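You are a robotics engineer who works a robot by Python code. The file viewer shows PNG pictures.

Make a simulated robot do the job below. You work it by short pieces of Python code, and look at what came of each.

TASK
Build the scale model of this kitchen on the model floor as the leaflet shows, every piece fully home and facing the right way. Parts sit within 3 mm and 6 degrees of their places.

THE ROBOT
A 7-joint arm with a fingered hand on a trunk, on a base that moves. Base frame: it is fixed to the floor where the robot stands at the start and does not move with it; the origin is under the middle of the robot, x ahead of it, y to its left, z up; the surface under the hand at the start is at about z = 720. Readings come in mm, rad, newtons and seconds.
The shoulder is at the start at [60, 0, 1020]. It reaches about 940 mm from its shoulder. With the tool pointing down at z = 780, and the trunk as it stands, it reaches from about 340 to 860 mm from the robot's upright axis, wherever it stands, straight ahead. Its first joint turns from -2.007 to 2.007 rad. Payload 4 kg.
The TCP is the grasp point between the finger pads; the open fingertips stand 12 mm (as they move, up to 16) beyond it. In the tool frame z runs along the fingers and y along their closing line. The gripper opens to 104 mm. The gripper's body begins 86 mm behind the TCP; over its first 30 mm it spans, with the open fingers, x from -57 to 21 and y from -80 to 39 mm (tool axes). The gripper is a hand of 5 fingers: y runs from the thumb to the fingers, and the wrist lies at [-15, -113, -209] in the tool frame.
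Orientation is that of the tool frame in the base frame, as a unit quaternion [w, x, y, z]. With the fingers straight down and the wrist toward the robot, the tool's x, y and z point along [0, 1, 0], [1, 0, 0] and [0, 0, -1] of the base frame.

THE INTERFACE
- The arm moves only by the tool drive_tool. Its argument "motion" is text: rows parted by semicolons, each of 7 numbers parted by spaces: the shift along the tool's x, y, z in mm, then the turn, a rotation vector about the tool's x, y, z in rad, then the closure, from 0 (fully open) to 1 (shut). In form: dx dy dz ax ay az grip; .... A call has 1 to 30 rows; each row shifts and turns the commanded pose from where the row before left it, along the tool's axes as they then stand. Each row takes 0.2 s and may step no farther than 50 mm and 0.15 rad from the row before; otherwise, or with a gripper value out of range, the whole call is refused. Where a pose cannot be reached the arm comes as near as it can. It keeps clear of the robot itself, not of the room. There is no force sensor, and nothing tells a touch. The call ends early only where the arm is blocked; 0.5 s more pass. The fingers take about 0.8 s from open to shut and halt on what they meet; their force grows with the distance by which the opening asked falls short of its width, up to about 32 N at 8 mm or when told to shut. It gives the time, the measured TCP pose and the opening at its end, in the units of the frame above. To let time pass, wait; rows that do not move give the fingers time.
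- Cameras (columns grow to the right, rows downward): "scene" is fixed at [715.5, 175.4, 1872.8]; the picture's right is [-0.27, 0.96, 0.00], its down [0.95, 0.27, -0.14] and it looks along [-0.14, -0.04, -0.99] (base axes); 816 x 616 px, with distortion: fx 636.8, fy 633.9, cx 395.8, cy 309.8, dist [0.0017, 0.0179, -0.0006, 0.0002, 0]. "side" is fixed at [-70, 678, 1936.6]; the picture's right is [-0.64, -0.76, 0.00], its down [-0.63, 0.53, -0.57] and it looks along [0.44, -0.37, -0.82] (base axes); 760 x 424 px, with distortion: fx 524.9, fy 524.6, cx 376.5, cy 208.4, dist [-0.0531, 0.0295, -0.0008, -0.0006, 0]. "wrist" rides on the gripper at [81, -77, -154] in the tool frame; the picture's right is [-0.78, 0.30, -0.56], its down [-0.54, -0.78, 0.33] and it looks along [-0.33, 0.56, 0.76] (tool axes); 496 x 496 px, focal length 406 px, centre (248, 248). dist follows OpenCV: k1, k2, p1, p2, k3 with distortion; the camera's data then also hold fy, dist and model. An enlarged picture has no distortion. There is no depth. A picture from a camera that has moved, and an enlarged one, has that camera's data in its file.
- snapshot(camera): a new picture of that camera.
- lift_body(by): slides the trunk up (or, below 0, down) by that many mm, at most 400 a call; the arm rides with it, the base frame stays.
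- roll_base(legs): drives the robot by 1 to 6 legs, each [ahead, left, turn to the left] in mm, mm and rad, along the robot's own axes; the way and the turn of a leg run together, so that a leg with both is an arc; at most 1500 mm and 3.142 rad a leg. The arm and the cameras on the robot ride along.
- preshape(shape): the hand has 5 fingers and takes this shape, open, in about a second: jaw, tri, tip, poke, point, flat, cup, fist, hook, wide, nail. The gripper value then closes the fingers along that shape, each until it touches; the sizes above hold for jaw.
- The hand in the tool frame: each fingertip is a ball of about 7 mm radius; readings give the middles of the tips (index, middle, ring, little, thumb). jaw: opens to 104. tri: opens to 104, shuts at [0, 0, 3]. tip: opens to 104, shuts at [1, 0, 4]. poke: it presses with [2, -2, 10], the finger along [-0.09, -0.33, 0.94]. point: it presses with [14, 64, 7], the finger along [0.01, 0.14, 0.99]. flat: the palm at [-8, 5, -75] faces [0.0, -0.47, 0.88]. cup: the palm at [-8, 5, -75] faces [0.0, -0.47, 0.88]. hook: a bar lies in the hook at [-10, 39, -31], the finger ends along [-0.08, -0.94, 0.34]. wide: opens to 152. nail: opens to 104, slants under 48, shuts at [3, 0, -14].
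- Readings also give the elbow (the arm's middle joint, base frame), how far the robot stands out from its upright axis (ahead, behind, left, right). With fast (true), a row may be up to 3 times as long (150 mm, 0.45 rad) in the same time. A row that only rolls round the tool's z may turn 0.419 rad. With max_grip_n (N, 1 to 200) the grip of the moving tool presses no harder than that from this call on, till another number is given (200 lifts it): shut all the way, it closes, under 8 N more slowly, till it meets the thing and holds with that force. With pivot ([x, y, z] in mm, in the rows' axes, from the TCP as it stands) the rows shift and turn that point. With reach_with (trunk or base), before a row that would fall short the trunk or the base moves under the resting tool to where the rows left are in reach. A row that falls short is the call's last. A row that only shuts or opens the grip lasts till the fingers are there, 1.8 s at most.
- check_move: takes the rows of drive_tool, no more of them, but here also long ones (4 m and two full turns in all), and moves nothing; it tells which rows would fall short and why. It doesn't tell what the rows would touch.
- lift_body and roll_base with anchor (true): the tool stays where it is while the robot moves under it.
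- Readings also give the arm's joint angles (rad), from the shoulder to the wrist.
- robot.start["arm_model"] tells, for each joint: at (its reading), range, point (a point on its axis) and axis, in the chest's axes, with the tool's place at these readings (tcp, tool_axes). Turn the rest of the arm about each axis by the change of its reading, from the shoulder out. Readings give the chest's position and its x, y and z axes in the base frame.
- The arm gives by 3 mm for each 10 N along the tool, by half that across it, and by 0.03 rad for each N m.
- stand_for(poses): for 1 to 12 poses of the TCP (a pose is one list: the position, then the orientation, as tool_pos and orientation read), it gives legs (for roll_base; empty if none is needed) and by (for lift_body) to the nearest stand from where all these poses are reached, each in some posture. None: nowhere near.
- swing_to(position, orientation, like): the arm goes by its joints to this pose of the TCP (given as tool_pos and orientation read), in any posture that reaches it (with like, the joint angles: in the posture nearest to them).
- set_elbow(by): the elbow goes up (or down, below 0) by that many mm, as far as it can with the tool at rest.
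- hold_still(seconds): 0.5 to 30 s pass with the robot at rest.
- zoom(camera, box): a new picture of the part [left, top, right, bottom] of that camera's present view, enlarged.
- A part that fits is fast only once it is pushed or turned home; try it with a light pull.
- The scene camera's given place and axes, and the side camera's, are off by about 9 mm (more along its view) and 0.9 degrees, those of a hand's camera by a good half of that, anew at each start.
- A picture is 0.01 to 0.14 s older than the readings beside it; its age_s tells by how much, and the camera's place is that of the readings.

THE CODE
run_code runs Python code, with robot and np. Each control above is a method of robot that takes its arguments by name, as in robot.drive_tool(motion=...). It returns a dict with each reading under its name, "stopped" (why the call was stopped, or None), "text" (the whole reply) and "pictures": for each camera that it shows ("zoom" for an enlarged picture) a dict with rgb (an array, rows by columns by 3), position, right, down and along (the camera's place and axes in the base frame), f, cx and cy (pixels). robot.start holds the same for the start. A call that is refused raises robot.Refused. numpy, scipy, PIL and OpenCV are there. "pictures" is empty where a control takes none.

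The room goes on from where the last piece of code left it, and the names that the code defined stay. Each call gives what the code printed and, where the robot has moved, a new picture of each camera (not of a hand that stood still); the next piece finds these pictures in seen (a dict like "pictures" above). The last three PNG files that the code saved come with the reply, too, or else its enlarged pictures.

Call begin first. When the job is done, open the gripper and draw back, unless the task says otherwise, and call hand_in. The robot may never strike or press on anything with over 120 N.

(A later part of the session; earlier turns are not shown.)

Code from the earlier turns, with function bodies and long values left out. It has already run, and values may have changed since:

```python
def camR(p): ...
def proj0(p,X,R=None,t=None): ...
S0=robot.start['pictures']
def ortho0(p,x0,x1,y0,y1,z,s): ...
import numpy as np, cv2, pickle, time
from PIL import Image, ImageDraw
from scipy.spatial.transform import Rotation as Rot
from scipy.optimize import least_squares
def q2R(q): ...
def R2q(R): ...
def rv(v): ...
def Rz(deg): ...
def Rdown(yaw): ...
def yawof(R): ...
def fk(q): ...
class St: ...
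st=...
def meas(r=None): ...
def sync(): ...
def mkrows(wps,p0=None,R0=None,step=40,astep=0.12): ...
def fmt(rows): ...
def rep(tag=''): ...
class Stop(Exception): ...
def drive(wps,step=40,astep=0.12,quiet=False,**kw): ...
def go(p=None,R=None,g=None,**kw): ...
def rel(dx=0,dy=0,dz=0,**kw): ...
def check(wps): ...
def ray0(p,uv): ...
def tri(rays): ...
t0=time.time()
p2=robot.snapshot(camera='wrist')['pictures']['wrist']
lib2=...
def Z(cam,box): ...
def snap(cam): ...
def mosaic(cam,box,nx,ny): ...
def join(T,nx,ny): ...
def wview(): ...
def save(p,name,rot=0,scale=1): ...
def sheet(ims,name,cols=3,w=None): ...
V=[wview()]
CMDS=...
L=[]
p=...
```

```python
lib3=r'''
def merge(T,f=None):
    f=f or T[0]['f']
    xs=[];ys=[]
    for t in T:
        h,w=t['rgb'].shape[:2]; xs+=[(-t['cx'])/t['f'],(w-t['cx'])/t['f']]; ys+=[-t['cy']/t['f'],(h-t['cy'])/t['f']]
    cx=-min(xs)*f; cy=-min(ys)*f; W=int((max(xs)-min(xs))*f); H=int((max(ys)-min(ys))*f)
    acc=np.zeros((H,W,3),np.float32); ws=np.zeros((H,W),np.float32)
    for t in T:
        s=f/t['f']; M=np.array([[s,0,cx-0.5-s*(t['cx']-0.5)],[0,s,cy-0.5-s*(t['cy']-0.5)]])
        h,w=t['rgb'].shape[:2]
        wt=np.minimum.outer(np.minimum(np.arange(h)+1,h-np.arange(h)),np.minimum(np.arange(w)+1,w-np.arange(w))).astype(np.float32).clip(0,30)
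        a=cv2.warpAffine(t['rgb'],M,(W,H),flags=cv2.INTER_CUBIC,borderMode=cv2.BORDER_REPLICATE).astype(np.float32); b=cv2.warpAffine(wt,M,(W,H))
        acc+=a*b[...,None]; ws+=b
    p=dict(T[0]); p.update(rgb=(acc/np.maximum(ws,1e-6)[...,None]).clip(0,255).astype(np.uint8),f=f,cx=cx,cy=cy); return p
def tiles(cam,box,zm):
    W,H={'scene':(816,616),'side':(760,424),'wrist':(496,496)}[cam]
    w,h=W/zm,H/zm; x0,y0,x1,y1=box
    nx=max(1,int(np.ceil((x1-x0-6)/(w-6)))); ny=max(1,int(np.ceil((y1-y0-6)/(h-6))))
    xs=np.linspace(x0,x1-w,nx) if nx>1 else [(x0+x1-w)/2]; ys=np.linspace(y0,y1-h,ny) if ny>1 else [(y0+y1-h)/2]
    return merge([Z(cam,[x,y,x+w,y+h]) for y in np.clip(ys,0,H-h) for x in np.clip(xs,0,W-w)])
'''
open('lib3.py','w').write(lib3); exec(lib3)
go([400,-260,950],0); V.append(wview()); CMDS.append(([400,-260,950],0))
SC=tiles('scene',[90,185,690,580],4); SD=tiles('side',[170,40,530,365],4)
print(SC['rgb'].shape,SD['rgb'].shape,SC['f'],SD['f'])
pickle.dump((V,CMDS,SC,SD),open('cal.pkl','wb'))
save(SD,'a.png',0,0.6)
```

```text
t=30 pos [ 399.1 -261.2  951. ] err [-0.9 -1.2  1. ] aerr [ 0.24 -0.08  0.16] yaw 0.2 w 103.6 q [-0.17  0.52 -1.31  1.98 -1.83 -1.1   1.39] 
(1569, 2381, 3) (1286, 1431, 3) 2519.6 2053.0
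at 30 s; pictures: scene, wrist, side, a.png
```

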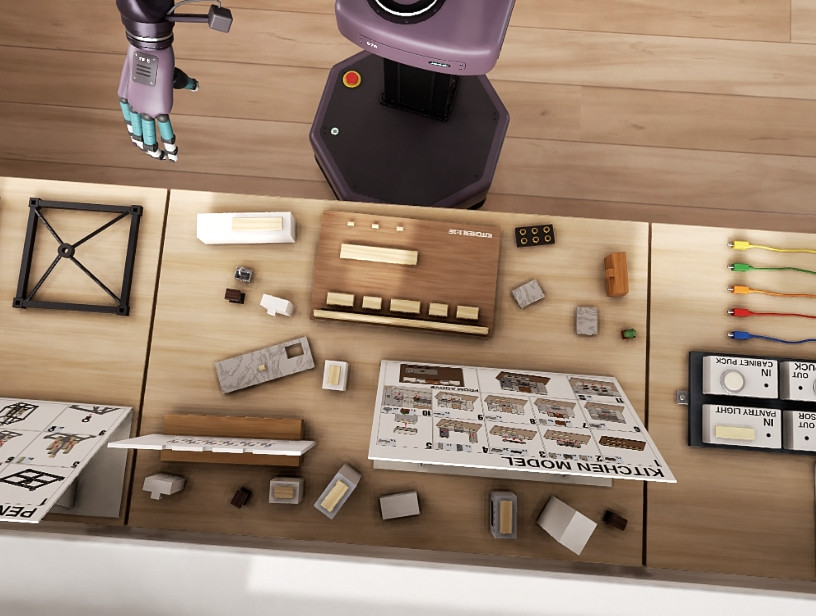

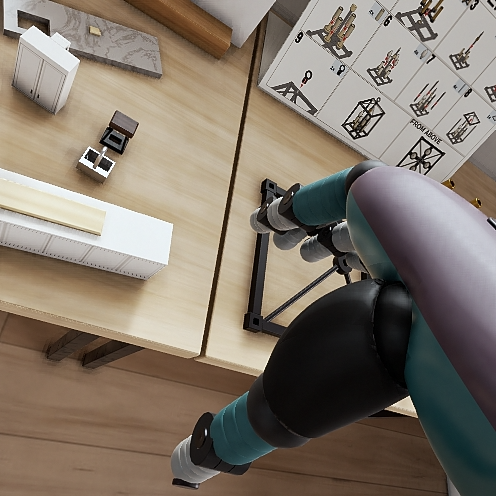

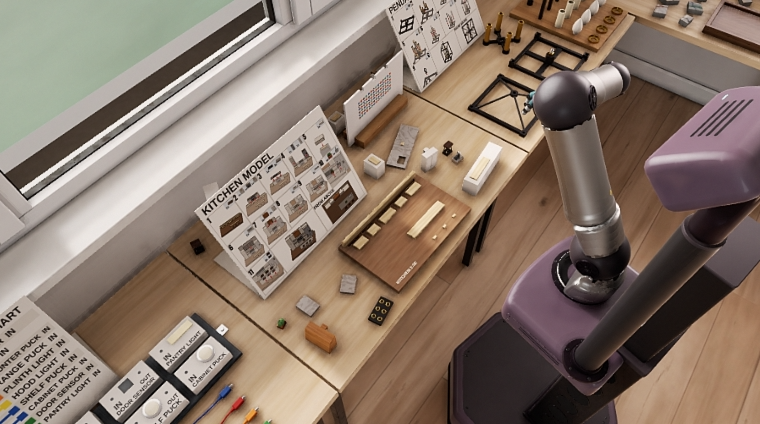

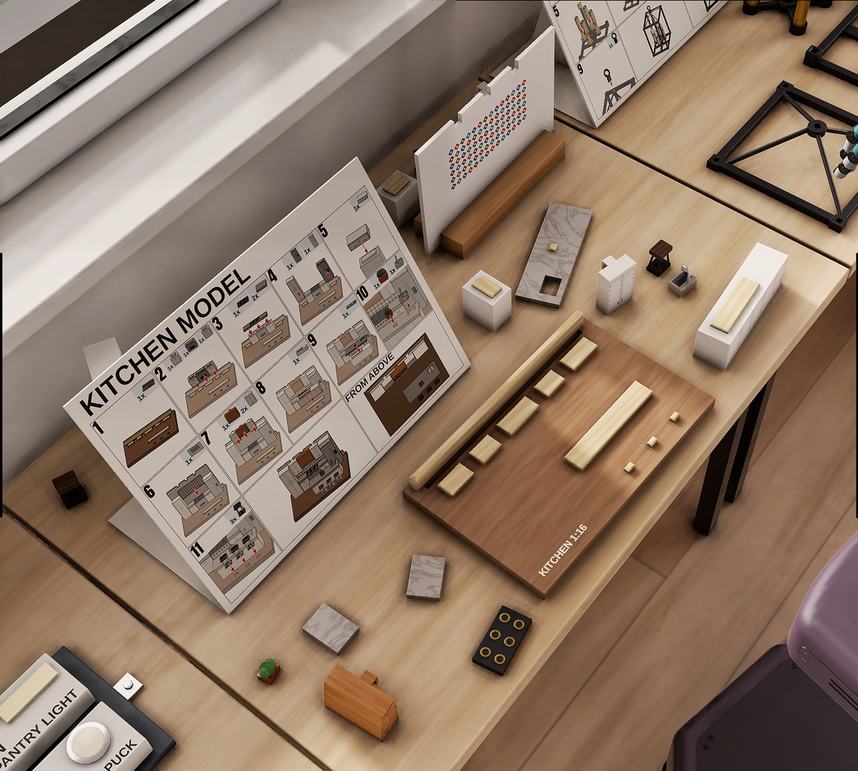

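```python
IM=[SC,SD]+V
hand=np.zeros((992,992),np.uint8)
cv2.fillPoly(hand,[np.array([(480,390),(700,300),(800,310),(992,400),(992,992),(320,992),(330,860),(420,790),(560,620),(680,550),(520,510)])],1)
def rect(p,pl,s,R=None,t=None):
    o,a,b,W,H=pl
    A,B=np.meshgrid((np.arange(int(W*s))+0.5)/s,(np.arange(int(H*s))+0.5)/s)
    X=o+A.reshape(-1,1)*a+B.reshape(-1,1)*b
    uv=(proj0(p,X,R,t)-0.5).astype(np.float32); R_=camR(p) if R is None else R
    front=((X-p['position'])@R_[:,2]>0).reshape(A.shape)
    mx,my=uv[:,0].reshape(A.shape),uv[:,1].reshape(A.shape)
    g=cv2.remap(cv2.cvtColor(p['rgb'],cv2.COLOR_RGB2GRAY),mx,my,cv2.INTER_CUBIC)
    m0=np.ones(p['rgb'].shape[:2],np.uint8) if p['cam']!='wrist' else 1-hand
    m=cv2.remap(m0,mx,my,cv2.INTER_NEAREST)*front
    return g,m.astype(np.uint8),mx,my
def unit(v): v=np.array(v,float); return v/np.linalg.norm(v)
TL=np.array([710,566,977.]);TR=np.array([793,153,977.]);BL=np.array([560,533,720.])
PL={'leaf':(TL,unit(TR-TL),unit(BL-TL-((BL-TL)@unit(TR-TL))*unit(TR-TL)),425,300),
    'tab':(np.array([850,620,730.]),np.array([0,-1.,0]),np.array([-1.,0,0]),950,560)}
sift=cv2.SIFT_create(contrastThreshold=0.02)
s=2.5; OBS=[]; NP=0; P0=[]
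for name,pl in PL.items():
    RR=[rect(p,pl,s) for p in IM]
    ref,mref=RR[0][:2]
    if name=='tab':
        mm=np.ones_like(mref); lp=[tri([ray0(S0['scene'],q),(np.array([0,0,730.]),np.array([1,0,0.]))])[0] for q in []]
        def hit(p,uv,z):
            o,d=ray0(p,uv); return o+d*(z-o[2])/d[2]
        poly=np.array([hit(S0['scene'],q,730) for q in [(380,355),(620,370),(700,500),(360,500)]])
        cv2.fillPoly(mm,[np.stack([(620-poly[:,1])*s,(850-poly[:,0])*s],1).astype(np.int32)],0); mref=mref*mm
    k0,d0=sift.detectAndCompute(ref,mref)
    cor=cv2.goodFeaturesToTrack(ref,350,0.01,18,mask=cv2.erode(mref,np.ones((41,41),np.uint8)),blockSize=9)[:,0].round().astype(int)
    cor=cor[(cor[:,0]>30)&(cor[:,1]>30)&(cor[:,0]<ref.shape[1]-30)&(cor[:,1]<ref.shape[0]-30)]
    for j,c in enumerate(cor):
        OBS.append((0,NP+j,RR[0][2][c[1],c[0]]+0.5,RR[0][3][c[1],c[0]]+0.5)); P0.append(pl[0]+pl[1]*(c[0]+.5)/s+pl[2]*(c[1]+.5)/s)
    for i in range(1,len(IM)):
        g,m,mx,my=RR[i]
        k1,d1=sift.detectAndCompute(g,m)
        if d1 is None or len(k1)<10: continue
        ms=[a for a,b in cv2.BFMatcher().knnMatch(d0,d1,k=2) if a.distance<0.85*b.distance and np.hypot(*(np.array(k0[a.queryIdx].pt)-k1[a.trainIdx].pt))<45*s]
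        if len(ms)<8: print(name,i,'few',len(ms)); continue
        A=np.float32([k0[a.queryIdx].pt for a in ms]);B=np.float32([k1[a.trainIdx].pt for a in ms])
        if name=='leaf': Hm,inl=cv2.findHomography(A,B,cv2.RANSAC,3)
        else:
            Hm,inl=cv2.estimateAffinePartial2D(A,B,ransacReprojThreshold=8); Hm=np.vstack([Hm,[0,0,1]])
        if Hm is None or inl.sum()<8: print(name,i,'bad'); continue
        sz=ref.shape[::-1]; fl=cv2.WARP_INVERSE_MAP
        g2=cv2.warpPerspective(g,Hm,sz,flags=fl|cv2.INTER_CUBIC); m2=cv2.warpPerspective(m,Hm,sz,flags=fl)
        n=0; w=12; sr=5 if name=='leaf' else 14
        for j,c in enumerate(cor):
            x,y=c
            if m2[y-w-sr:y+w+sr+1,x-w-sr:x+w+sr+1].min()==0: continue
            r=cv2.matchTemplate(g2[y-w-sr:y+w+sr+1,x-w-sr:x+w+sr+1],ref[y-w:y+w+1,x-w:x+w+1],cv2.TM_CCOEFF_NORMED)
            _,mv,_,(a,b)=cv2.minMaxLoc(r)
            if mv<0.88 or min(a,b)==0 or max(a,b)==2*sr: continue
            da=0.5*(r[b,a-1]-r[b,a+1])/(r[b,a-1]-2*r[b,a]+r[b,a+1]); db=0.5*(r[b-1,a]-r[b+1,a])/(r[b-1,a]-2*r[b,a]+r[b+1,a])
            q=cv2.perspectiveTransform(np.float32([[[x+a+da-sr,y+b+db-sr]]]),Hm)[0,0]
            uv=proj0(IM[i],pl[0]+pl[1]*(q[0]+.5)/s+pl[2]*(q[1]+.5)/s)[0]
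            OBS.append((i,NP+j,uv[0],uv[1])); n+=1
        print(name,i,len(ms),int(inl.sum()),n,end=' | ')
    NP+=len(cor)
OBS=np.array(OBS); P0=np.array(P0); print(OBS.shape)
```

```text
leaf 1 1258 1088 248 | leaf 2 143 68 9 | leaf 3 354 239 37 | leaf 4 443 329 67 | leaf 5 480 338 50 | leaf 6 245 130 18 | leaf 7 327 240 37 | leaf 8 512 371 66 | leaf 9 828 642 125 | leaf 10 333 260 49 | leaf 11 88 31 5 | leaf 12 250 172 31 | leaf 13 74 37 0 | leaf 14 few 4
tab 1 515 350 95 | tab 2 31 15 25 | tab 3 47 27 16 | tab 4 38 30 10 | tab 5 98 84 14 | tab 6 214 151 36 | tab 7 20 8 19 | tab 8 103 90 18 | tab 9 92 84 11 | tab 10 21 10 9 | tab 11 184 146 36 | tab 12 46 31 20 | tab 13 176 84 31 | tab 14 232 199 38 | tab 15 317 307 37 | (1762, 4)
at 30 s; pictures: none, as the robot has not moved
```

```python
from scipy.sparse import lil_matrix
cnt=np.bincount(OBS[:,1].astype(int)); keep=cnt[OBS[:,1].astype(int)]>=3
O=OBS[keep]; ids,pi=np.unique(O[:,1].astype(int),return_inverse=True); ci=O[:,0].astype(int); Pw=P0[ids].copy()
print(len(O),len(ids))
# nominal mount
Ms=[];ts=[]
for v in V:
    p,R=meas(v['r']); Ms.append(R.T@camR(v)); ts.append(R.T@(v['position']-p))
M0=Rot.from_matrix(np.array(Ms)).mean().as_matrix(); t0n=np.mean(ts,0); print(M0,t0n,np.std(ts,0))
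nI=len(IM); Rn=[camR(p) for p in IM]; Tn=[np.array(p['position'],float) for p in IM]
F=np.array([p['f'] for p in IM]);CX=np.array([p['cx'] for p in IM]);CY=np.array([p['cy'] for p in IM])
def unpack(x):
    c=x[:nI*6].reshape(nI,6); he=x[nI*6:nI*6+6]; P=x[nI*6+6:].reshape(-1,3)
    Rs=np.array([rv(c[i,3:]*1e-3)@Rn[i] for i in range(nI)]); Ts=np.array(Tn)+c[:,:3]
    return c,he,P,Rs,Ts
def toolposes(he,Rs,Ts):
    M=rv(he[3:]*1e-3)@M0; t=t0n+he[:3]
    return [(Ts[i]-Rs[i]@M.T@t,Rs[i]@M.T) for i in range(2,nI)]
TM=[(Tn[i]-Rn[i]@M0.T@t0n,Rn[i]@M0.T) for i in range(2,nI)]
TC=[(np.array(p,float),Rdown(y)) for p,y in CMDS]
def res(x):
    c,he,P,Rs,Ts=unpack(x)
    q=np.einsum('ni,nij->nj',P[pi]-Ts[ci],Rs[ci])
    e=np.stack([F[ci]*q[:,0]/q[:,2]+CX[ci]-O[:,2],F[ci]*q[:,1]/q[:,2]+CY[ci]-O[:,3]],1)/0.4
    n=np.linalg.norm(e,axis=1,keepdims=True)+1e-9; e=e/n*np.sqrt(4*np.log1p(n**2/4))
    pr=[c[0]/[10,10,10,16,16,16],c[1]/[10,10,10,16,16,16]]
    for (p,R),(pm,Rm),(pc,Rc) in zip(toolposes(he,Rs,Ts),TM,TC):
        pr.append(np.r_[(p-(0.5*pm+0.5*pc))/0.7,(Rot.from_matrix(R@Rm.T).as_rotvec()+Rot.from_matrix(R@Rc.T).as_rotvec())/2/0.002])
    pr.append(he/[5,5,5,9,9,9])
    return np.r_[e.ravel(),np.concatenate(pr)]
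def jacsp():
    nx=nI*6+6+3*len(ids); J=lil_matrix((2*len(O)+nI*6+6,nx),dtype=int)
    for k in range(len(O)):
        J[2*k:2*k+2,ci[k]*6:ci[k]*6+6]=1; J[2*k:2*k+2,nI*6+6+3*pi[k]:nI*6+9+3*pi[k]]=1
    b=2*len(O)
    for i in range(nI+1): J[b+6*i:b+6*i+6,6*i:6*i+6]=1; J[b+6*i:b+6*i+6,6*nI:6*nI+6]=1
    return J
from scipy.optimize._numdiff import approx_derivative, group_columns
from scipy.sparse.linalg import spsolve
import scipy.sparse as sp
def LM(f,x,Js,it=60):
    grp=group_columns(Js); lam=1e-3; r=f(x)
    for k in range(it):
        J=approx_derivative(f,x,method='2-point',abs_step=1e-4,sparsity=(Js,grp)); H=(J.T@J).tocsc(); g=J.T@r
        while True:
            d=-spsolve(H+lam*sp.diags(H.diagonal()+1e-6),g); r2=f(x+d)
            if r2@r2<r@r or lam>1e5: break
            lam*=5
        imp=r@r-r2@r2; x=x+d; r=r2; lam=max(lam/5,1e-9)
        if imp<1e-3: break
    return x,r,H
x=np.r_[np.zeros(nI*6+6),Pw.ravel()]
x,r,H=LM(res,x,jacsp(),150)
c,he,P,Rs,Ts=unpack(x)
e=np.linalg.norm(r[:2*len(O)].reshape(-1,2),axis=1)*0.4
print('median px',np.median(e),[round(float(np.median(e[ci==i])),2) for i in range(nI)])
print('scene',c[0],'side',c[1],'he',he)
Cv=np.linalg.inv(H.toarray()); print('sd he',np.sqrt(np.diag(Cv))[6*nI:6*nI+6],'sd scene',np.sqrt(np.diag(Cv))[:6])
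for (p,R),(pm,Rm),(pc,Rc) in zip(toolposes(he,Rs,Ts),TM,TC):
    print(p-pc,p-pm,Rot.from_matrix(R@Rc.T).as_rotvec()*1e3,Rot.from_matrix(R@Rm.T).as_rotvec()*1e3)
```

```text
1344 301
[[-0.78 -0.53 -0.33]
 [ 0.3  -0.78  0.56]
 [-0.56  0.33  0.76]] [  81.12  -76.58 -154.04] [0.72 0.89 1.  ]
median px 0.04867391521810724 [0.04, 0.06, 0.15, 0.05, 0.04, 0.05, 0.08, 0.05, 0.04, 0.03, 0.04, 0.14, 0.06, 0.2, 0.17, 0.08]
scene [-0.64  2.72  4.16 -1.28 -4.83 14.85] side [ 6.06 -0.29  1.08 11.29 -8.25  1.77] he [-3.74  2.35  1.03  1.9  -2.31  6.43]
sd he [0.48 0.48 4.08 1.14 1.08 1.3 ] sd scene [1.35 1.11 4.17 0.97 1.23 1.21]
[-1.27  0.85  0.53] [ 1.27 -0.59 -0.54] [-0.98  0.69 -1.06] [ 1.18 -1.31  0.35]
[-1.83 -0.69 -1.52] [ 0.88 -0.9  -0.13] [-2.7   2.69 -0.9 ] [ 0.76 -0.3  -1.67]
[-0.32 -0.29  0.08] [ 0.52  0.38 -0.11] [-3.4   2.18  2.76] [ 0.67 -2.1   0.26]
[-1.85 -0.03  1.73] [ 0.96 -0.14 -0.21] [-0.99 -1.82 -0.57] [ 2.1   0.62 -1.73]
[ 0.01 -0.57  0.29] [-0.51  0.3   0.03] [-3.93  1.82  1.4 ] [ 2.42 -0.73 -1.39]
[ 0.42 -0.97  1.34] [0.11 0.42 0.35] [2.45 1.97 3.16] [ 0.59 -0.84 -0.49]
[ 0.72  0.71 -0.33] [-0.74  0.16  0.12] [-3.23 -3.5   0.26] [ 0.89  0.34 -0.98]
[ 1.14 -0.11 -0.18] [0.15 0.03 0.18] [-3.52 -2.76  3.04] [ 0.09  1.17 -0.64]
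[ 0.42  1.73 -0.03] [-0.04 -0.18 -0.09] [1.47 1.04 0.69] [1.47 0.   0.27]
[-1.41  1.09 -0.7 ] [ 0.13 -1.04  0.18] [0.39 2.03 2.6 ] [ 0.29 -0.52  0.36]
[ 0.02 -0.38 -0.09] [ 0.36 -0.05 -1.5 ] [ 1.33  2.63 -0.31] [-0.22  1.01 -1.85]
[0.14 0.46 0.04] [ 0.22  0.08 -0.42] [-0.87 -1.99 -0.88] [ 1.25 -1.02 -1.72]
[-0.47  0.2   0.66] [ 0.5  -0.87 -0.53] [-1.53 -0.7   2.21] [ 0.49 -1.04 -0.99]
[0.17 0.41 0.09] [0.34 0.06 0.75] [ 3.11 -1.66 -1.37] [ 0.73 -0.74 -1.4 ]
at 30 s; pictures: none, as the robot has not moved
```

```python
lib4=r'''
def unit(v): v=np.array(v,float); return v/np.linalg.norm(v)
def cam(p):
    if 'Rt' in p: return p['Rt']
    if p['cam'] in CAL: return CAL[p['cam']]
    Rt_=camR(p)@M0.T; pt=np.array(p['position'])-Rt_@t0n
    return Rt_@CAL['M'], pt+Rt_@CAL['t']
def toolpose(p):
    R,t=cam(p); Rt_=R@CAL['M'].T; return t-Rt_@CAL['t'],Rt_
def proj(p,X): 
    R,t=cam(p); return proj0(p,X,R,t)
def ray(p,uv):
    R,t=cam(p); o,d=ray0(p,uv); return t,R@camR(p).T@d
def hit(p,uv,z):
    o,d=ray(p,uv); return o+d*(z-o[2])/d[2]
def rectp(p,pl,s,color=False):
    o,a,b,W,H=pl
    A,B=np.meshgrid((np.arange(int(W*s))+0.5)/s,(np.arange(int(H*s))+0.5)/s)
    X=o+A.reshape(-1,1)*a+B.reshape(-1,1)*b
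    uv=(proj(p,X)-0.5).astype(np.float32); R,t=cam(p)
    uv[(X-t)@R[:,2]<=0]=-100
    mx,my=uv[:,0].reshape(A.shape),uv[:,1].reshape(A.shape)
    g=cv2.remap(p['rgb'] if color else cv2.cvtColor(p['rgb'],cv2.COLOR_RGB2GRAY),mx,my,cv2.INTER_CUBIC)
    m=cv2.remap(np.ones(p['rgb'].shape[:2],np.uint8),mx,my,cv2.INTER_NEAREST)
    return g,m
def leafmatch(p,sr=10):
    pl,s,ref,cor=LEAF; g2,m2=rectp(p,pl,s); w=12; X=[];U=[]
    for x,y in cor:
        if m2[y-w-sr:y+w+sr+1,x-w-sr:x+w+sr+1].min()==0: continue
        r=cv2.matchTemplate(g2[y-w-sr:y+w+sr+1,x-w-sr:x+w+sr+1],ref[y-w:y+w+1,x-w:x+w+1],cv2.TM_CCOEFF_NORMED)
        _,mv,_,(a,b)=cv2.minMaxLoc(r)
        if mv<0.85 or min(a,b)==0 or max(a,b)==2*sr: continue
        da=0.5*(r[b,a-1]-r[b,a+1])/(r[b,a-1]-2*r[b,a]+r[b,a+1]); db=0.5*(r[b-1,a]-r[b+1,a])/(r[b-1,a]-2*r[b,a]+r[b+1,a])
        X.append(pl[0]+pl[1]*(x+.5)/s+pl[2]*(y+.5)/s); U.append(proj(p,pl[0]+pl[1]*(x+a+da-sr+.5)/s+pl[2]*(y+b+db-sr+.5)/s)[0])
    return np.array(X),np.array(U)
def localize(p,verbose=True,sr=14):
    p.pop('Rt',None); R0,t0=cam(p)
    for it in range(2):
        X,U=leafmatch(p,sr if it==0 else 4)
        if len(X)<8: p.pop('Rt',None); return False
        def f(x):
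            e=(proj0(p,X,rv(x[3:]*1e-3)@R0,t0+x[:3])-U)/0.3
            n=np.linalg.norm(e,axis=1,keepdims=True)+1e-9; e=e/n*np.sqrt(4*np.log1p(n**2/4))
            return np.r_[e.ravel(),x[:3]/2,x[3:]/3]
        x=least_squares(lambda x:np.r_[(proj0(p,X,rv(x[3:]*1e-3)@R0,t0+x[:3])-U).ravel(),x[:3]/4,x[3:]/6],np.zeros(6),loss='soft_l1').x
        x=least_squares(f,x).x; p['Rt']=(rv(x[3:]*1e-3)@R0,t0+x[:3])
    if verbose: print('loc n',len(X),'med',np.median(np.linalg.norm(proj(p,X)-U,axis=1)).round(2),x)
    return True
'''
open('lib4.py','w').write(lib4); exec(lib4)
CAL={'scene':(Rs[0],Ts[0]),'side':(Rs[1],Ts[1]),'M':rv(he[3:]*1e-3)@M0,'t':t0n+he[:3]}
for i,v in enumerate(V): v['Rt']=(Rs[i+2],Ts[i+2])
PLf=P[ids<350]; PLf=PLf[PLf[:,2]>740]
def mkleaf(PLf):
    global LEAF
    for it in range(4):
        cen=PLf.mean(0); n=np.linalg.svd(PLf-cen)[2][2]; d=(PLf-cen)@n; PLf=PLf[abs(d)<max(0.3,2.5*d.std())]
    n=n*np.sign(n[2]); print('leaf plane',cen,n,d.std(),len(PLf))
    def onleaf(uv):
        p=dict(S0['scene']); p['cam']='scene'; o,dd=ray(p,uv); return o+dd*((cen-o)@n)/(dd@n)
    C=[onleaf(q) for q in [(677,481),(369,457),(615,376),(382,360)]]; print(np.array(C))
    a=unit(C[1]-C[0]); b=np.cross(a,n); b*=-np.sign(b[2]); pl=(C[0],a,b,425,300)
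    ref,m=rectp(SC,pl,2.5); cor=cv2.goodFeaturesToTrack(ref,500,0.01,14,blockSize=9)[:,0].round().astype(int)
    cor=cor[(cor[:,0]>30)&(cor[:,1]>30)&(cor[:,0]<ref.shape[1]-40)&(cor[:,1]<ref.shape[0]-40)]
    LEAF=(pl,2.5,ref,cor); return C
LC=mkleaf(PLf)
VT=[]
for p,R in [([480,230,960],Rdown(15)@rv([-0.5,0,0])),([480,230,960],Rdown(15)@rv([0,0.45,0])),([470,230,940],Rdown(30)@rv([-0.4,-0.4,0])),([480,200,960],Rdown(40)@rv([0.25,0.2,0]))]:
    go(p,R); v=wview(); localize(v); VT.append(v)
```

```text
leaf plane [691.   355.95 870.91] [-0.85 -0.18  0.5 ] 0.01612945105255947 181
[[712.02 572.8  986.62]
 [800.95 163.05 985.51]
 [562.6  541.77 722.49]
 [654.68 131.16 726.39]]
 t=35 pos [481.2 232.  961. ] err [1.2 2.  1. ] aerr [-0.16  0.22 -0.02] yaw 15.0 w 103.6 q [-0.43  0.19  0.21  2.28  0.7  -0.57 -0.49] 
loc n 244 med 0.05 [ 0.58 -0.42  0.11  3.49 -1.23  0.22]
 t=37 pos [480.8 231.  960.4] err [0.8 1.  0.4] aerr [-0.21 -0.14  0.07] yaw 15.1 w 103.6 q [0.56 0.36 0.99 2.02 0.16 0.21 0.03] 
loc n 216 med 0.05 [ 0.22 -0.35  0.42  0.58  0.69 -2.33]
 t=39 pos [468.4 230.5 940.7] err [-1.6  0.5  0.7] aerr [0.25 0.06 0.1 ] yaw 34.8 w 103.6 q [-1.67  0.43 -1.09  2.28  0.4  -0.37 -0.29] 
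loc n 224 med 0.04 [ 0.45 -1.02  0.18  2.95  0.39 -0.09]
 t=42 pos [479.5 200.1 959.9] err [-0.5  0.1 -0.1] aerr [0.07 0.13 0.28] yaw 41.8 w 103.6 q [-0.4   0.35 -0.16  1.72  0.52  0.85 -0.68] 
loc n 107 med 0.05 [-0.02 -0.69  0.89  0.59 -0.47 -0.41]
at 42 s; pictures: scene, wrist, side, 153_zoom.png, 154_zoom.png, 155_zoom.png
```

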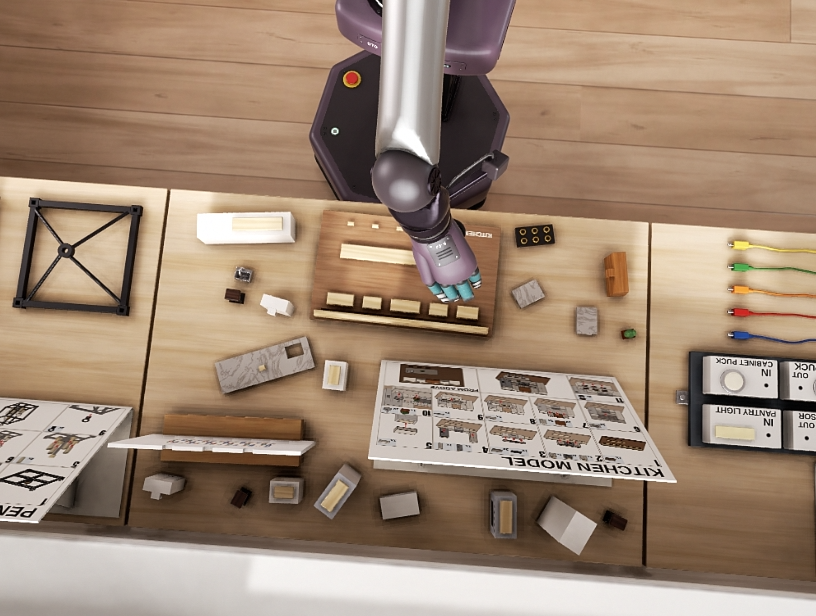

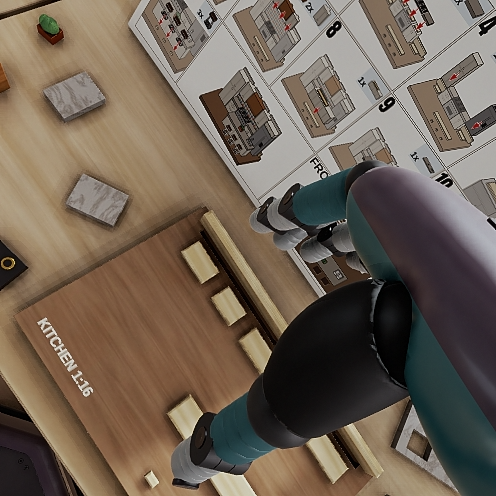

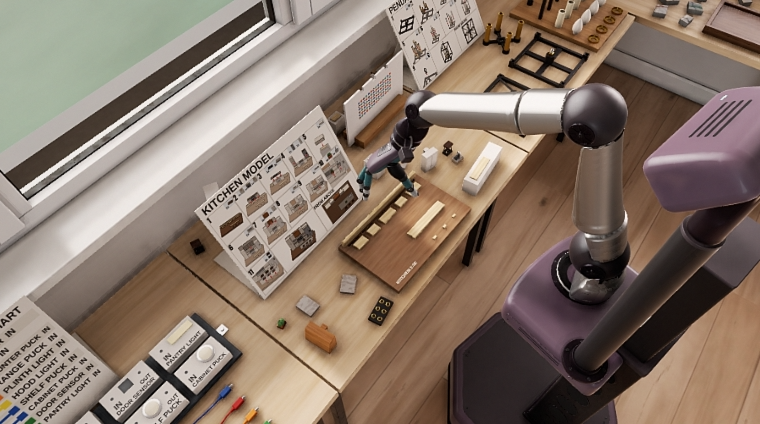

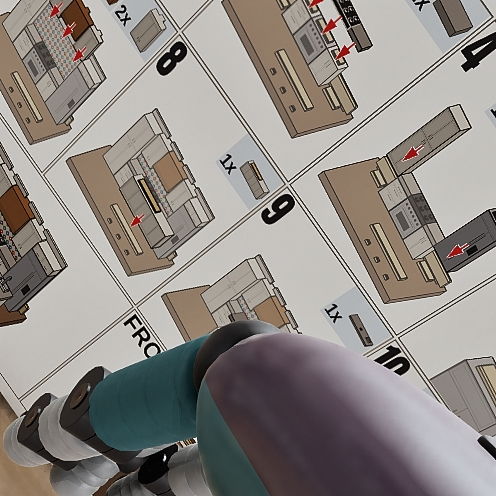

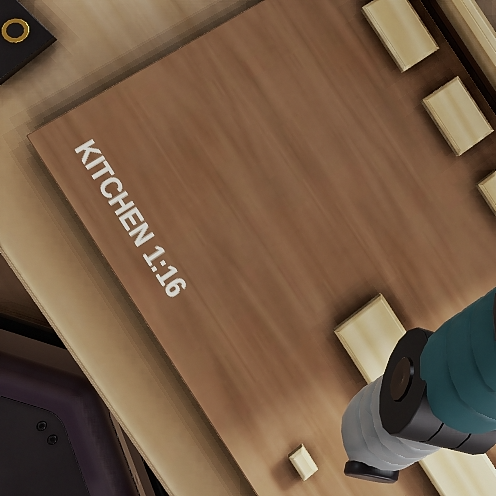

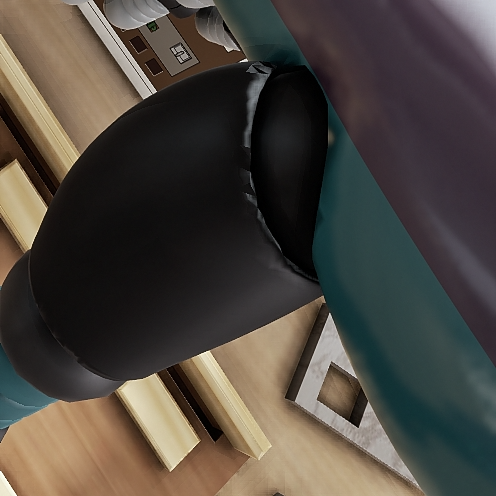

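```python
AV=V+VT
def fhe(x):
    M=rv(x[3:6]*1e-3)@M0; t=t0n+x[:3]; Rw=rv(x[9:12]*1e-3); s_=1+x[12]*1e-3; c0=np.array([500,130,900.]); out=[]
    for v in AV:
        R,T=v['Rt']; R=Rw@R; T=c0+s_*Rw@(T-c0)+x[6:9]; Rt_=R@M.T; pt=T-Rt_@t
        Rg=camR(v)@M0.T; pg=v['position']-Rg@t0n; pm,Rm=meas(v['r'])
        out.append(np.r_[(pt-(pg+pm)/2)/0.5,(Rot.from_matrix(Rt_@Rg.T).as_rotvec()+Rot.from_matrix(Rt_@Rm.T).as_rotvec())/2/0.001])
    return np.r_[np.concatenate(out),x[:3]/5]
o=least_squares(fhe,np.zeros(13)); xx=o.x; print(xx,'\n',np.sqrt(np.diag(np.linalg.inv(o.jac.T@o.jac))),o.fun.std())
Hn=P[(ids>=350)]; 
Rw=rv(xx[9:12]*1e-3); s_=1+xx[12]*1e-3; c0=np.array([500,130,900.])
def W_(T): return c0+s_*(np.array(T)-c0)@Rw.T+xx[6:9]
Hn=W_(Hn); print(np.histogram(Hn[:,2],np.arange(715,745,1)))
print(Hn[(Hn[:,2]>715)&(Hn[:,2]<740)][::2].round(1).tolist())
Image.new('RGB',(8,8)).save('a.png')
```

```text
[-3.22  2.46  1.44  1.47 -2.96  8.55 -0.38  0.47 -0.39 -1.37 -0.24 -1.2   0.44] 
 [0.25 0.25 0.56 0.44 0.42 0.63 0.23 0.23 0.56 0.38 0.46 0.6  0.69] 0.8046552814559607
(array([ 0,  0,  0,  0,  0,  1,  1,  1,  1,  2,  0,  1,  0, 58, 14,  5,  2,  0,  0,  0,  1,  0,  0,  0,  0,  0,  2,  3, 18]), array([715, 716, 717, 718, 719, 720, 721, 722, 723, 724, 725, 726, 727, 728, 729, 730, 731, 732, 733, 734, 735, 736, 737, 738, 739, 740, 741, 742, 743, 744]))
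[[684.0, -8.0, 728.7], [682.1, -43.4, 728.6], [700.6, 17.5, 728.6], [626.8, -143.4, 722.7], [340.2, 356.7, 729.9], [350.9, 311.0, 730.1], [334.4, 351.7, 730.2], [348.2, 363.5, 730.2], [458.1, 381.3, 728.9], [465.7, 323.8, 728.7], [773.5, -136.0, 728.5], [674.9, -43.6, 728.7], [709.7, -97.4, 728.5], [472.7, 363.8, 728.9], [765.0, -102.7, 728.6], [742.3, -94.1, 728.6], [777.9, -103.1, 728.4], [708.7, -47.9, 728.7], [757.8, -137.5, 728.5], [745.8, -86.8, 728.6], [485.4, 353.2, 728.4], [741.8, -114.3, 728.5], [745.0, -52.3, 728.2], [730.6, -31.6, 728.5], [501.8, 477.0, 728.7], [762.6, -77.1, 728.4], [773.2, -114.3, 728.6], [689.4, 8.5, 728.2], [733.9, -95.9, 728.6], [715.7, -5.2, 728.5], [438.8, 364.0, 728.8], [751.8, -77.9, 728.6], [741.8, -44.9, 728.1], [473.1, 448.7, 729.1], [676.0, -35.5, 728.7], [473.0, 338.6, 729.0], [491.7, 481.2, 729.1], [369.4, 68.0, 731.0], [464.6, 376.5, 728.8], [459.2, 458.2, 729.0], [343.4, 177.5, 720.7], [673.9, -4.9, 728.7], [485.4, 66.0, 735.7], [784.2, -110.3, 726.3]]
at 42 s; pictures: a.png
```

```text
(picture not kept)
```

```python
for v in AV: v['Rt']=(Rw@v['Rt'][0],W_(v['Rt'][1]))
CAL={'scene':(Rw@Rs[0],W_(Ts[0])),'side':(Rw@Rs[1],W_(Ts[1])),'M':rv(xx[3:6]*1e-3)@M0,'t':t0n+xx[:3]}
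LC=mkleaf(W_(PLf)); pickle.dump((CAL,M0,t0n,LEAF),open('cal2.pkl','wb'))
lib5=r'''
def ortho(p,c,yaw,z,size,s,grid=10,name=None,lab=2):
    """top view about c (x,y), up = yaw direction; size=(width,height)"""
    a=Rz(yaw)@[1,0,0]; b=Rz(yaw)@[0,1,0]; W,H=size
    o=np.array([c[0],c[1],z])+a*H/2+b*W/2
    g,m=rectp(p,(o,-b,-a,W,H),s,True); im=Image.fromarray(g); d=ImageDraw.Draw(im,'RGBA')
    if grid:
        for k in range(-int(H/2/grid),int(H/2/grid)+1):
            y=(H/2-k*grid)*s; d.line([(0,y),(W*s,y)],fill=(0,255,255,110 if k%lab==0 else 40))
            if k%lab==0: d.text((2,y),str(k*grid),fill=(255,255,0))
        for k in range(-int(W/2/grid),int(W/2/grid)+1):
            x=(W/2-k*grid)*s; d.line([(x,0),(x,H*s)],fill=(0,255,255,110 if k%lab==0 else 40))
            if k%lab==0: d.text((x,2),str(k*grid),fill=(255,255,0))
    if name: im.save(name)
    return np.array(im)
def blank(): Image.new('RGB',(4,4)).save('a.png')
_E=[(0,1),(2,3),(4,5),(6,7),(0,2),(1,3),(4,6),(5,7),(0,4),(1,5),(2,6),(3,7)]
def corners(b): return np.array([[b[0+(i>>2&1)],b[2+(i>>1&1)],b[4+(i&1)]] for i in range(8)],float)
def boxedges(b,sel=None):
    C=corners(b); E=[(C[i],C[j]) for i,j in _E]
    if sel=='top': E=[e for e in E if e[0][2]==b[5] and e[1][2]==b[5]]
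    if sel=='nobot': E=[e for e in E if not(e[0][2]==b[4] and e[1][2]==b[4])]
    return E
def occluded(X,o,solids,eps=0.25):
    """solids: list of (R,t,box)"""
    occ=np.zeros(len(X),bool)
    for R,t,b in solids:
        x=(X-t)@R; d=(o-t)@R-x; d[abs(d)<1e-9]=1e-9
        lo=np.array(b[0::2])+eps; hi=np.array(b[1::2])-eps
        t1=(lo-x)/d; t2=(hi-x)/d
        tn=np.minimum(t1,t2).max(1); tf=np.maximum(t1,t2).min(1)
        occ|=(tn<tf)&(tf>0)&(tn<1)
    return occ
def _samp(img,uv):
    return cv2.remap(img,(uv[...,0]-0.5).astype(np.float32),(uv[...,1]-0.5).astype(np.float32),cv2.INTER_LINEAR,borderMode=cv2.BORDER_REPLICATE)
def edgefit(model,x0,pics,sig=None,search=(3,1.5,0.7,0.5),ds=1.5,occ=(),thr=3.0,verbose=True,camfree=None):
    """model(x)->(edges Nx2x3 world, solids). search in mm. Returns x."""
    x=np.array(x0,float); x0=x.copy(); sig=np.full(len(x),10.) if sig is None else np.array(sig,float)
    for p in pics:
        if 'fimg' not in p: p['fimg']=cv2.GaussianBlur(np.sqrt(p['rgb'].astype(np.float32)+4)*16,(0,0),0.8)
    for sr in search:
        E,sol=model(x); E=np.array(E); ei=[];tt=[]
        for k,(a,b) in enumerate(E):
            L=np.linalg.norm(b-a); n=int(np.clip(L/ds,3,40)); m=min(0.25,1.0/max(L,1e-3)); t=np.linspace(m,1-m,n); ei+=[k]*n; tt+=list(t)
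        ei=np.array(ei); tt=np.array(tt)[:,None]; X=E[ei,0]*(1-tt)+E[ei,1]*tt; D=E[ei,1]-E[ei,0]; D/=np.linalg.norm(D,axis=1)[:,None]+1e-12
        obs=[]
        for p in pics:
            R,t=cam(p); uv=proj(p,X); h,w=p['rgb'].shape[:2]; dep=(X-t)@R[:,2]
            ok=(dep>20)&(uv[:,0]>4)&(uv[:,1]>4)&(uv[:,0]<w-4)&(uv[:,1]<h-4)&~occluded(X,t,list(sol)+list(occ))
            if 'mask' in p: ok&=p['mask'][np.clip(uv[:,1].astype(int),0,h-1),np.clip(uv[:,0].astype(int),0,w-1)]>0
            I=np.where(ok)[0]
            if len(I)==0: obs.append(None); continue
            tg=proj(p,X[I]+D[I]*0.1)-uv[I]; fs=np.linalg.norm(tg,axis=1); tg/=fs[:,None]; nr=np.stack([-tg[:,1],tg[:,0]],1)
            ppm=np.median(p['f']/dep[I]); n=max(2,int(np.ceil(sr*ppm))); ks=np.arange(-n-1,n+1.01,0.5)
            pr=sum(_samp(p['fimg'],uv[I][:,None]+tg[:,None]*a+nr[:,None]*ks[None,:,None]) for a in(-2,-1,0,1,2))/5
            G=np.linalg.norm(pr[:,2:]-pr[:,:-2],axis=2); kk=ks[1:-1]
            pk=np.zeros_like(G,bool); pk[:,1:-1]=(G[:,1:-1]>=G[:,2:])&(G[:,1:-1]>G[:,:-2])
            Sc=np.where(pk,G*np.exp(-0.5*(kk/(n*0.8))**2),0); j=Sc.argmax(1).clip(1,len(kk)-2); r=np.arange(len(I))
            g0,g1,g2=G[r,j-1],G[r,j],G[r,j+1]; off=kk[j]+0.25*(g0-g2)/np.minimum(g0-2*g1+g2,-1e-6)
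            good=(Sc.max(1)>0)&(g1>thr)&(fs>0.02*ppm)
            wgt=np.sqrt(np.clip(g1/15,0.1,1))
            obs.append((I[good],uv[I][good]+nr[good]*off[good,None],nr[good],wgt[good]/max(0.5,0.08*ppm),ppm,len(I)))
        sc=max(1.0,sr*1.5)
        def f(x,raw=False):
            E=np.array(model(x)[0]); X=E[ei,0]*(1-tt)+E[ei,1]*tt; out=[]
            for p,o in zip(pics,obs):
                if o is None or len(o[0])==0:
                    if raw: out.append(np.zeros(0))
                    continue
                e=((proj(p,X[o[0]])-o[1])*o[2]).sum(1)
                if raw: out.append(e/o[4]); continue
                e=e*o[3]/sc; out.append(0.5*np.sign(e)*np.sqrt(np.log1p(e*e)))
            return out if raw else np.r_[np.concatenate(out),(x-x0)/sig]
        o=least_squares(f,x,x_scale=np.minimum(sig,1),max_nfev=30); x=o.x
    edgefit.sd=np.sqrt(np.diag(np.linalg.pinv(o.jac.T@o.jac))); edgefit.obs=obs
    raw=f(x,True); edgefit.inl=[(float((abs(e)<0.25).sum()/ob[5]) if ob else 0) for e,ob in zip(raw,obs)]
    if verbose: print('fit',x,'sd',edgefit.sd,'inl',' '.join('%s:%d/%d'%(p['cam'][:2],(abs(e)<0.25).sum(),ob[5]) for p,e,ob in zip(pics,raw,obs) if ob))
    return x
def overlay(p,E,sol=(),margin=8,w=600,col=(0,255,0),crop=True,E2=None):
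    E=np.array(E); uv=proj(p,E.reshape(-1,3)); R,t=cam(p); h0,w0=p['rgb'].shape[:2]
    m=margin*p['f']/np.median((E.reshape(-1,3)-t)@R[:,2])
    lo=np.maximum(uv.min(0)-m,0).astype(int); hi=np.minimum(uv.max(0)+m,[w0,h0]).astype(int)
    if not crop or (hi-lo).min()<5: lo=np.array([0,0]); hi=np.array([w0,h0])
    s=w/max(hi-lo); im=cv2.resize(p['rgb'][lo[1]:hi[1],lo[0]:hi[0]],None,fx=s,fy=s,interpolation=cv2.INTER_CUBIC if s>1 else cv2.INTER_AREA)
    for EE,cc in ((E,col),(E2,(255,0,255))):
        if EE is None: continue
        for a,b in EE:
            n=max(3,int(np.linalg.norm(np.diff(proj(p,[a,b]),axis=0))*s/5)); X=a+(b-a)*np.linspace(0,1,min(n,400))[:,None]
            for q in (proj(p,X[~occluded(X,t,sol)])-lo)*s:
                if 0<=q[0]<im.shape[1] and 0<=q[1]<im.shape[0]: im[int(q[1]),int(q[0])]=cc; im[int(q[1]),max(0,int(q[0])-1)]=cc
    return im
def xf(E,R,t): return np.array(E)@R.T+t
'''
open('lib5.py','w').write(lib5); exec(lib5)
FS=tiles('scene',[305,200,510,345],6); FD=tiles('side',[335,165,478,298],6)
ortho(FS,(481,132),10,735.5,(360,230),3.4,name='a.png')
ortho(FD,(481,132),10,735.5,(360,230),3.4,name='b.png');
```

```text
leaf plane [690.97 356.25 870.24] [-0.85 -0.18  0.5 ] 0.016136553935303524 181
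[[712.23 573.33 985.72]
 [800.71 163.29 985.19]
 [562.78 542.11 721.47]
 [654.41 131.21 725.96]]
at 42 s; pictures: a.png, b.png
```

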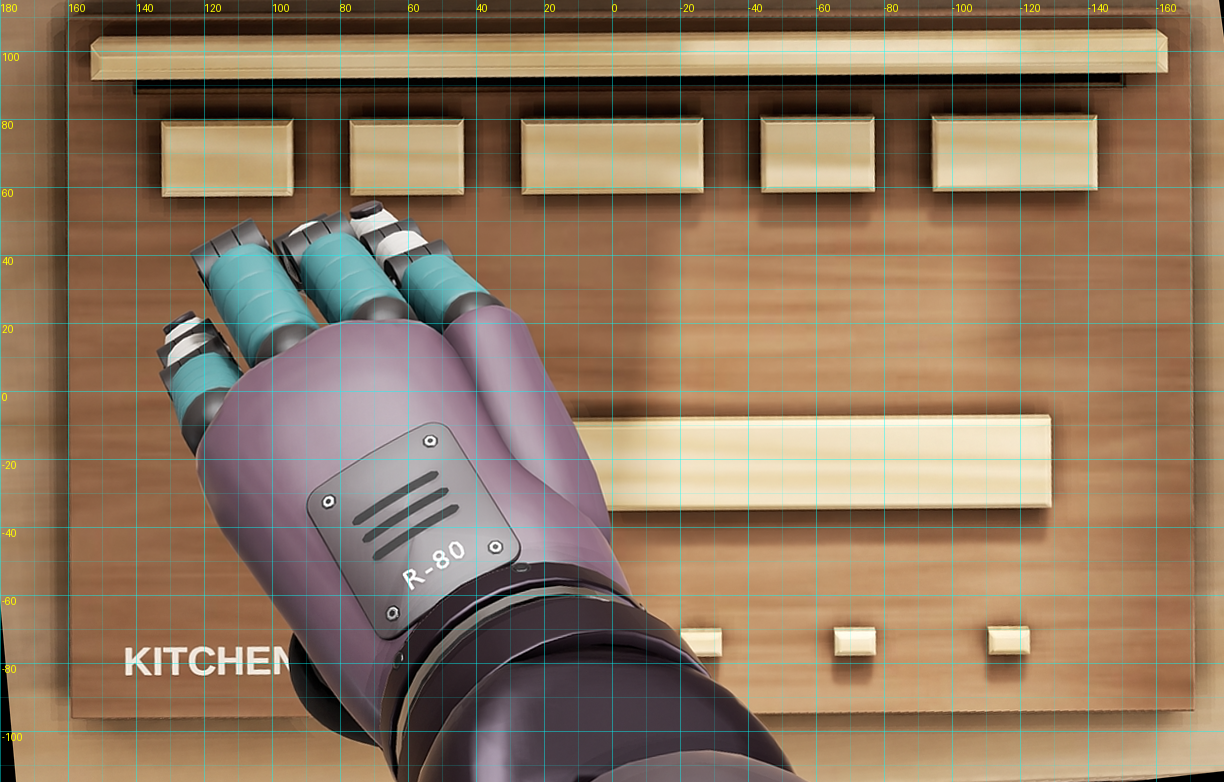

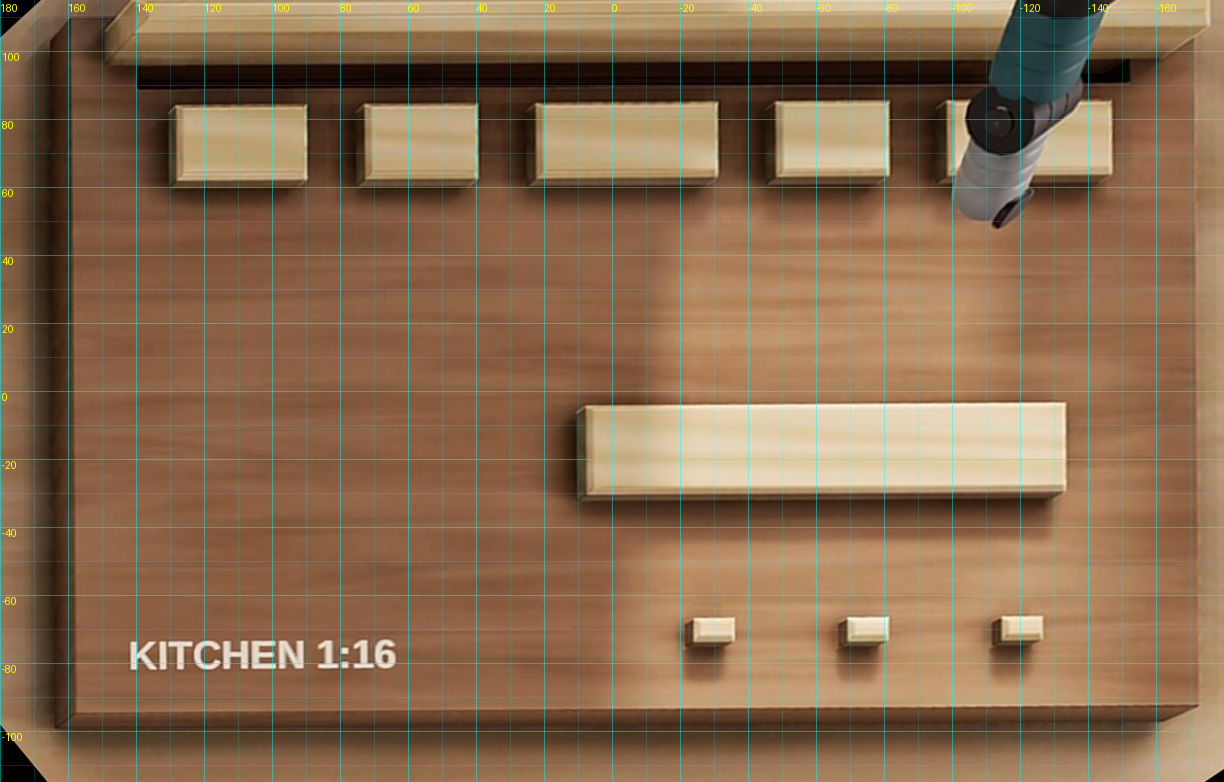

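```python
go([400,-260,950],0)
FS=tiles('scene',[305,200,510,345],6); FD=tiles('side',[335,165,478,298],6)
for v in AV: v['mask']=1-hand
def studE(a,b,La,Lb,z0,h,c):
    o=[a-La/2,a+La/2,b-Lb/2,b+Lb/2,z0,z0+h-c]; i=[a-La/2+c,a+La/2-c,b-Lb/2+c,b+Lb/2-c,z0,z0+h]
    return boxedges(o)+boxedges(i,'top'),[o,i]
def floorm(x):
    R=Rz(x[2]); t=np.array([x[0],x[1],x[3]]); h,c=x[4],x[5]; E=[];B=[]
    S=[(0,x[6],x[7],x[8]),(0,x[9],x[7],x[10]),(0,0,x[7],x[11]),(0,x[12],x[7],x[10]),(0,x[13],x[7],x[14]),(x[15],x[16],x[17],x[18])]+[(x[19],x[20+k],x[23],x[24]) for k in range(3)]
    for s_ in S:
        e,b=studE(*s_,0,h,c); E+=e; B+=b
    fb=[x[25],x[26],x[27],x[28],-x[29],0]; E+=boxedges(fb,'nobot'); B.append(fb)
    rb=[x[30],x[31],x[32],x[33],0,x[34]]; B.append(rb)
    return xf(E,R,t),[(R,t,b) for b in B]
c0_=np.array([481,132,0])+Rz(10)@[70.3,0,0]
x0=[c0_[0],c0_[1],10.35,738,4,1.0, 112.6,22,38,60.3,33,53,-60.3,-117.6,48,-89.5,-60,26,138,-142.5,-26,-71,-116,8,12,-164,40,-169,159,18,24,33,-162,153,20]
FP=[FS,FD]+[AV[i] for i in (0,1,2,3,4,5,8,9,10,11,17)]
xF=edgefit(floorm,x0,FP,sig=[3,3,1,3,2,1]+[2]*29,search=(2,1.2,0.7,0.5,0.4),ds=3)
E,sol=floorm(xF)
sheet([overlay(FD,E,sol,w=1200)],'a.png'); sheet([overlay(AV[5],E,sol,w=1000)],'b.png')
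```

```text
t=46 pos [ 402.  -260.7  950.2] err [ 2.  -0.7  0.2] aerr [-0.24  0.24  0.16] yaw 0.2 w 103.6 q [ 0.35  0.25 -0.6   1.98  0.99  0.78 -1.58] 
fit [ 550.25  144.14   10.39  738.09    5.37   -0.01  112.58   22.01   38.22   60.03   33.18   53.18  -60.01 -117.53   48.16  -90.54  -58.17   26.11  138.74
 -143.05  -24.94  -69.93 -114.96    6.91   11.92 -164.63   39.7  -169.95  159.89   18.     24.     33.   -162.    153.     20.  ] sd [0.01 0.02 0.01 0.04 0.04 0.01 0.03 0.02 0.05 0.03 0.04 0.05 0.04 0.04 0.07 0.02 0.04 0.02 0.06 0.03 0.05 0.06 0.07 0.06 0.06 0.04 0.06 0.05 0.04 2.   2.
 2.   2.   2.   2.  ] inl sc:941/1120 si:890/1059 wr:713/828 wr:432/478 wr:222/237 wr:551/614 wr:303/356 wr:491/574 wr:310/338 wr:296/326 wr:607/653 wr:576/737 wr:336/402
at 46 s; pictures: scene, wrist, side, a.png, b.png
```

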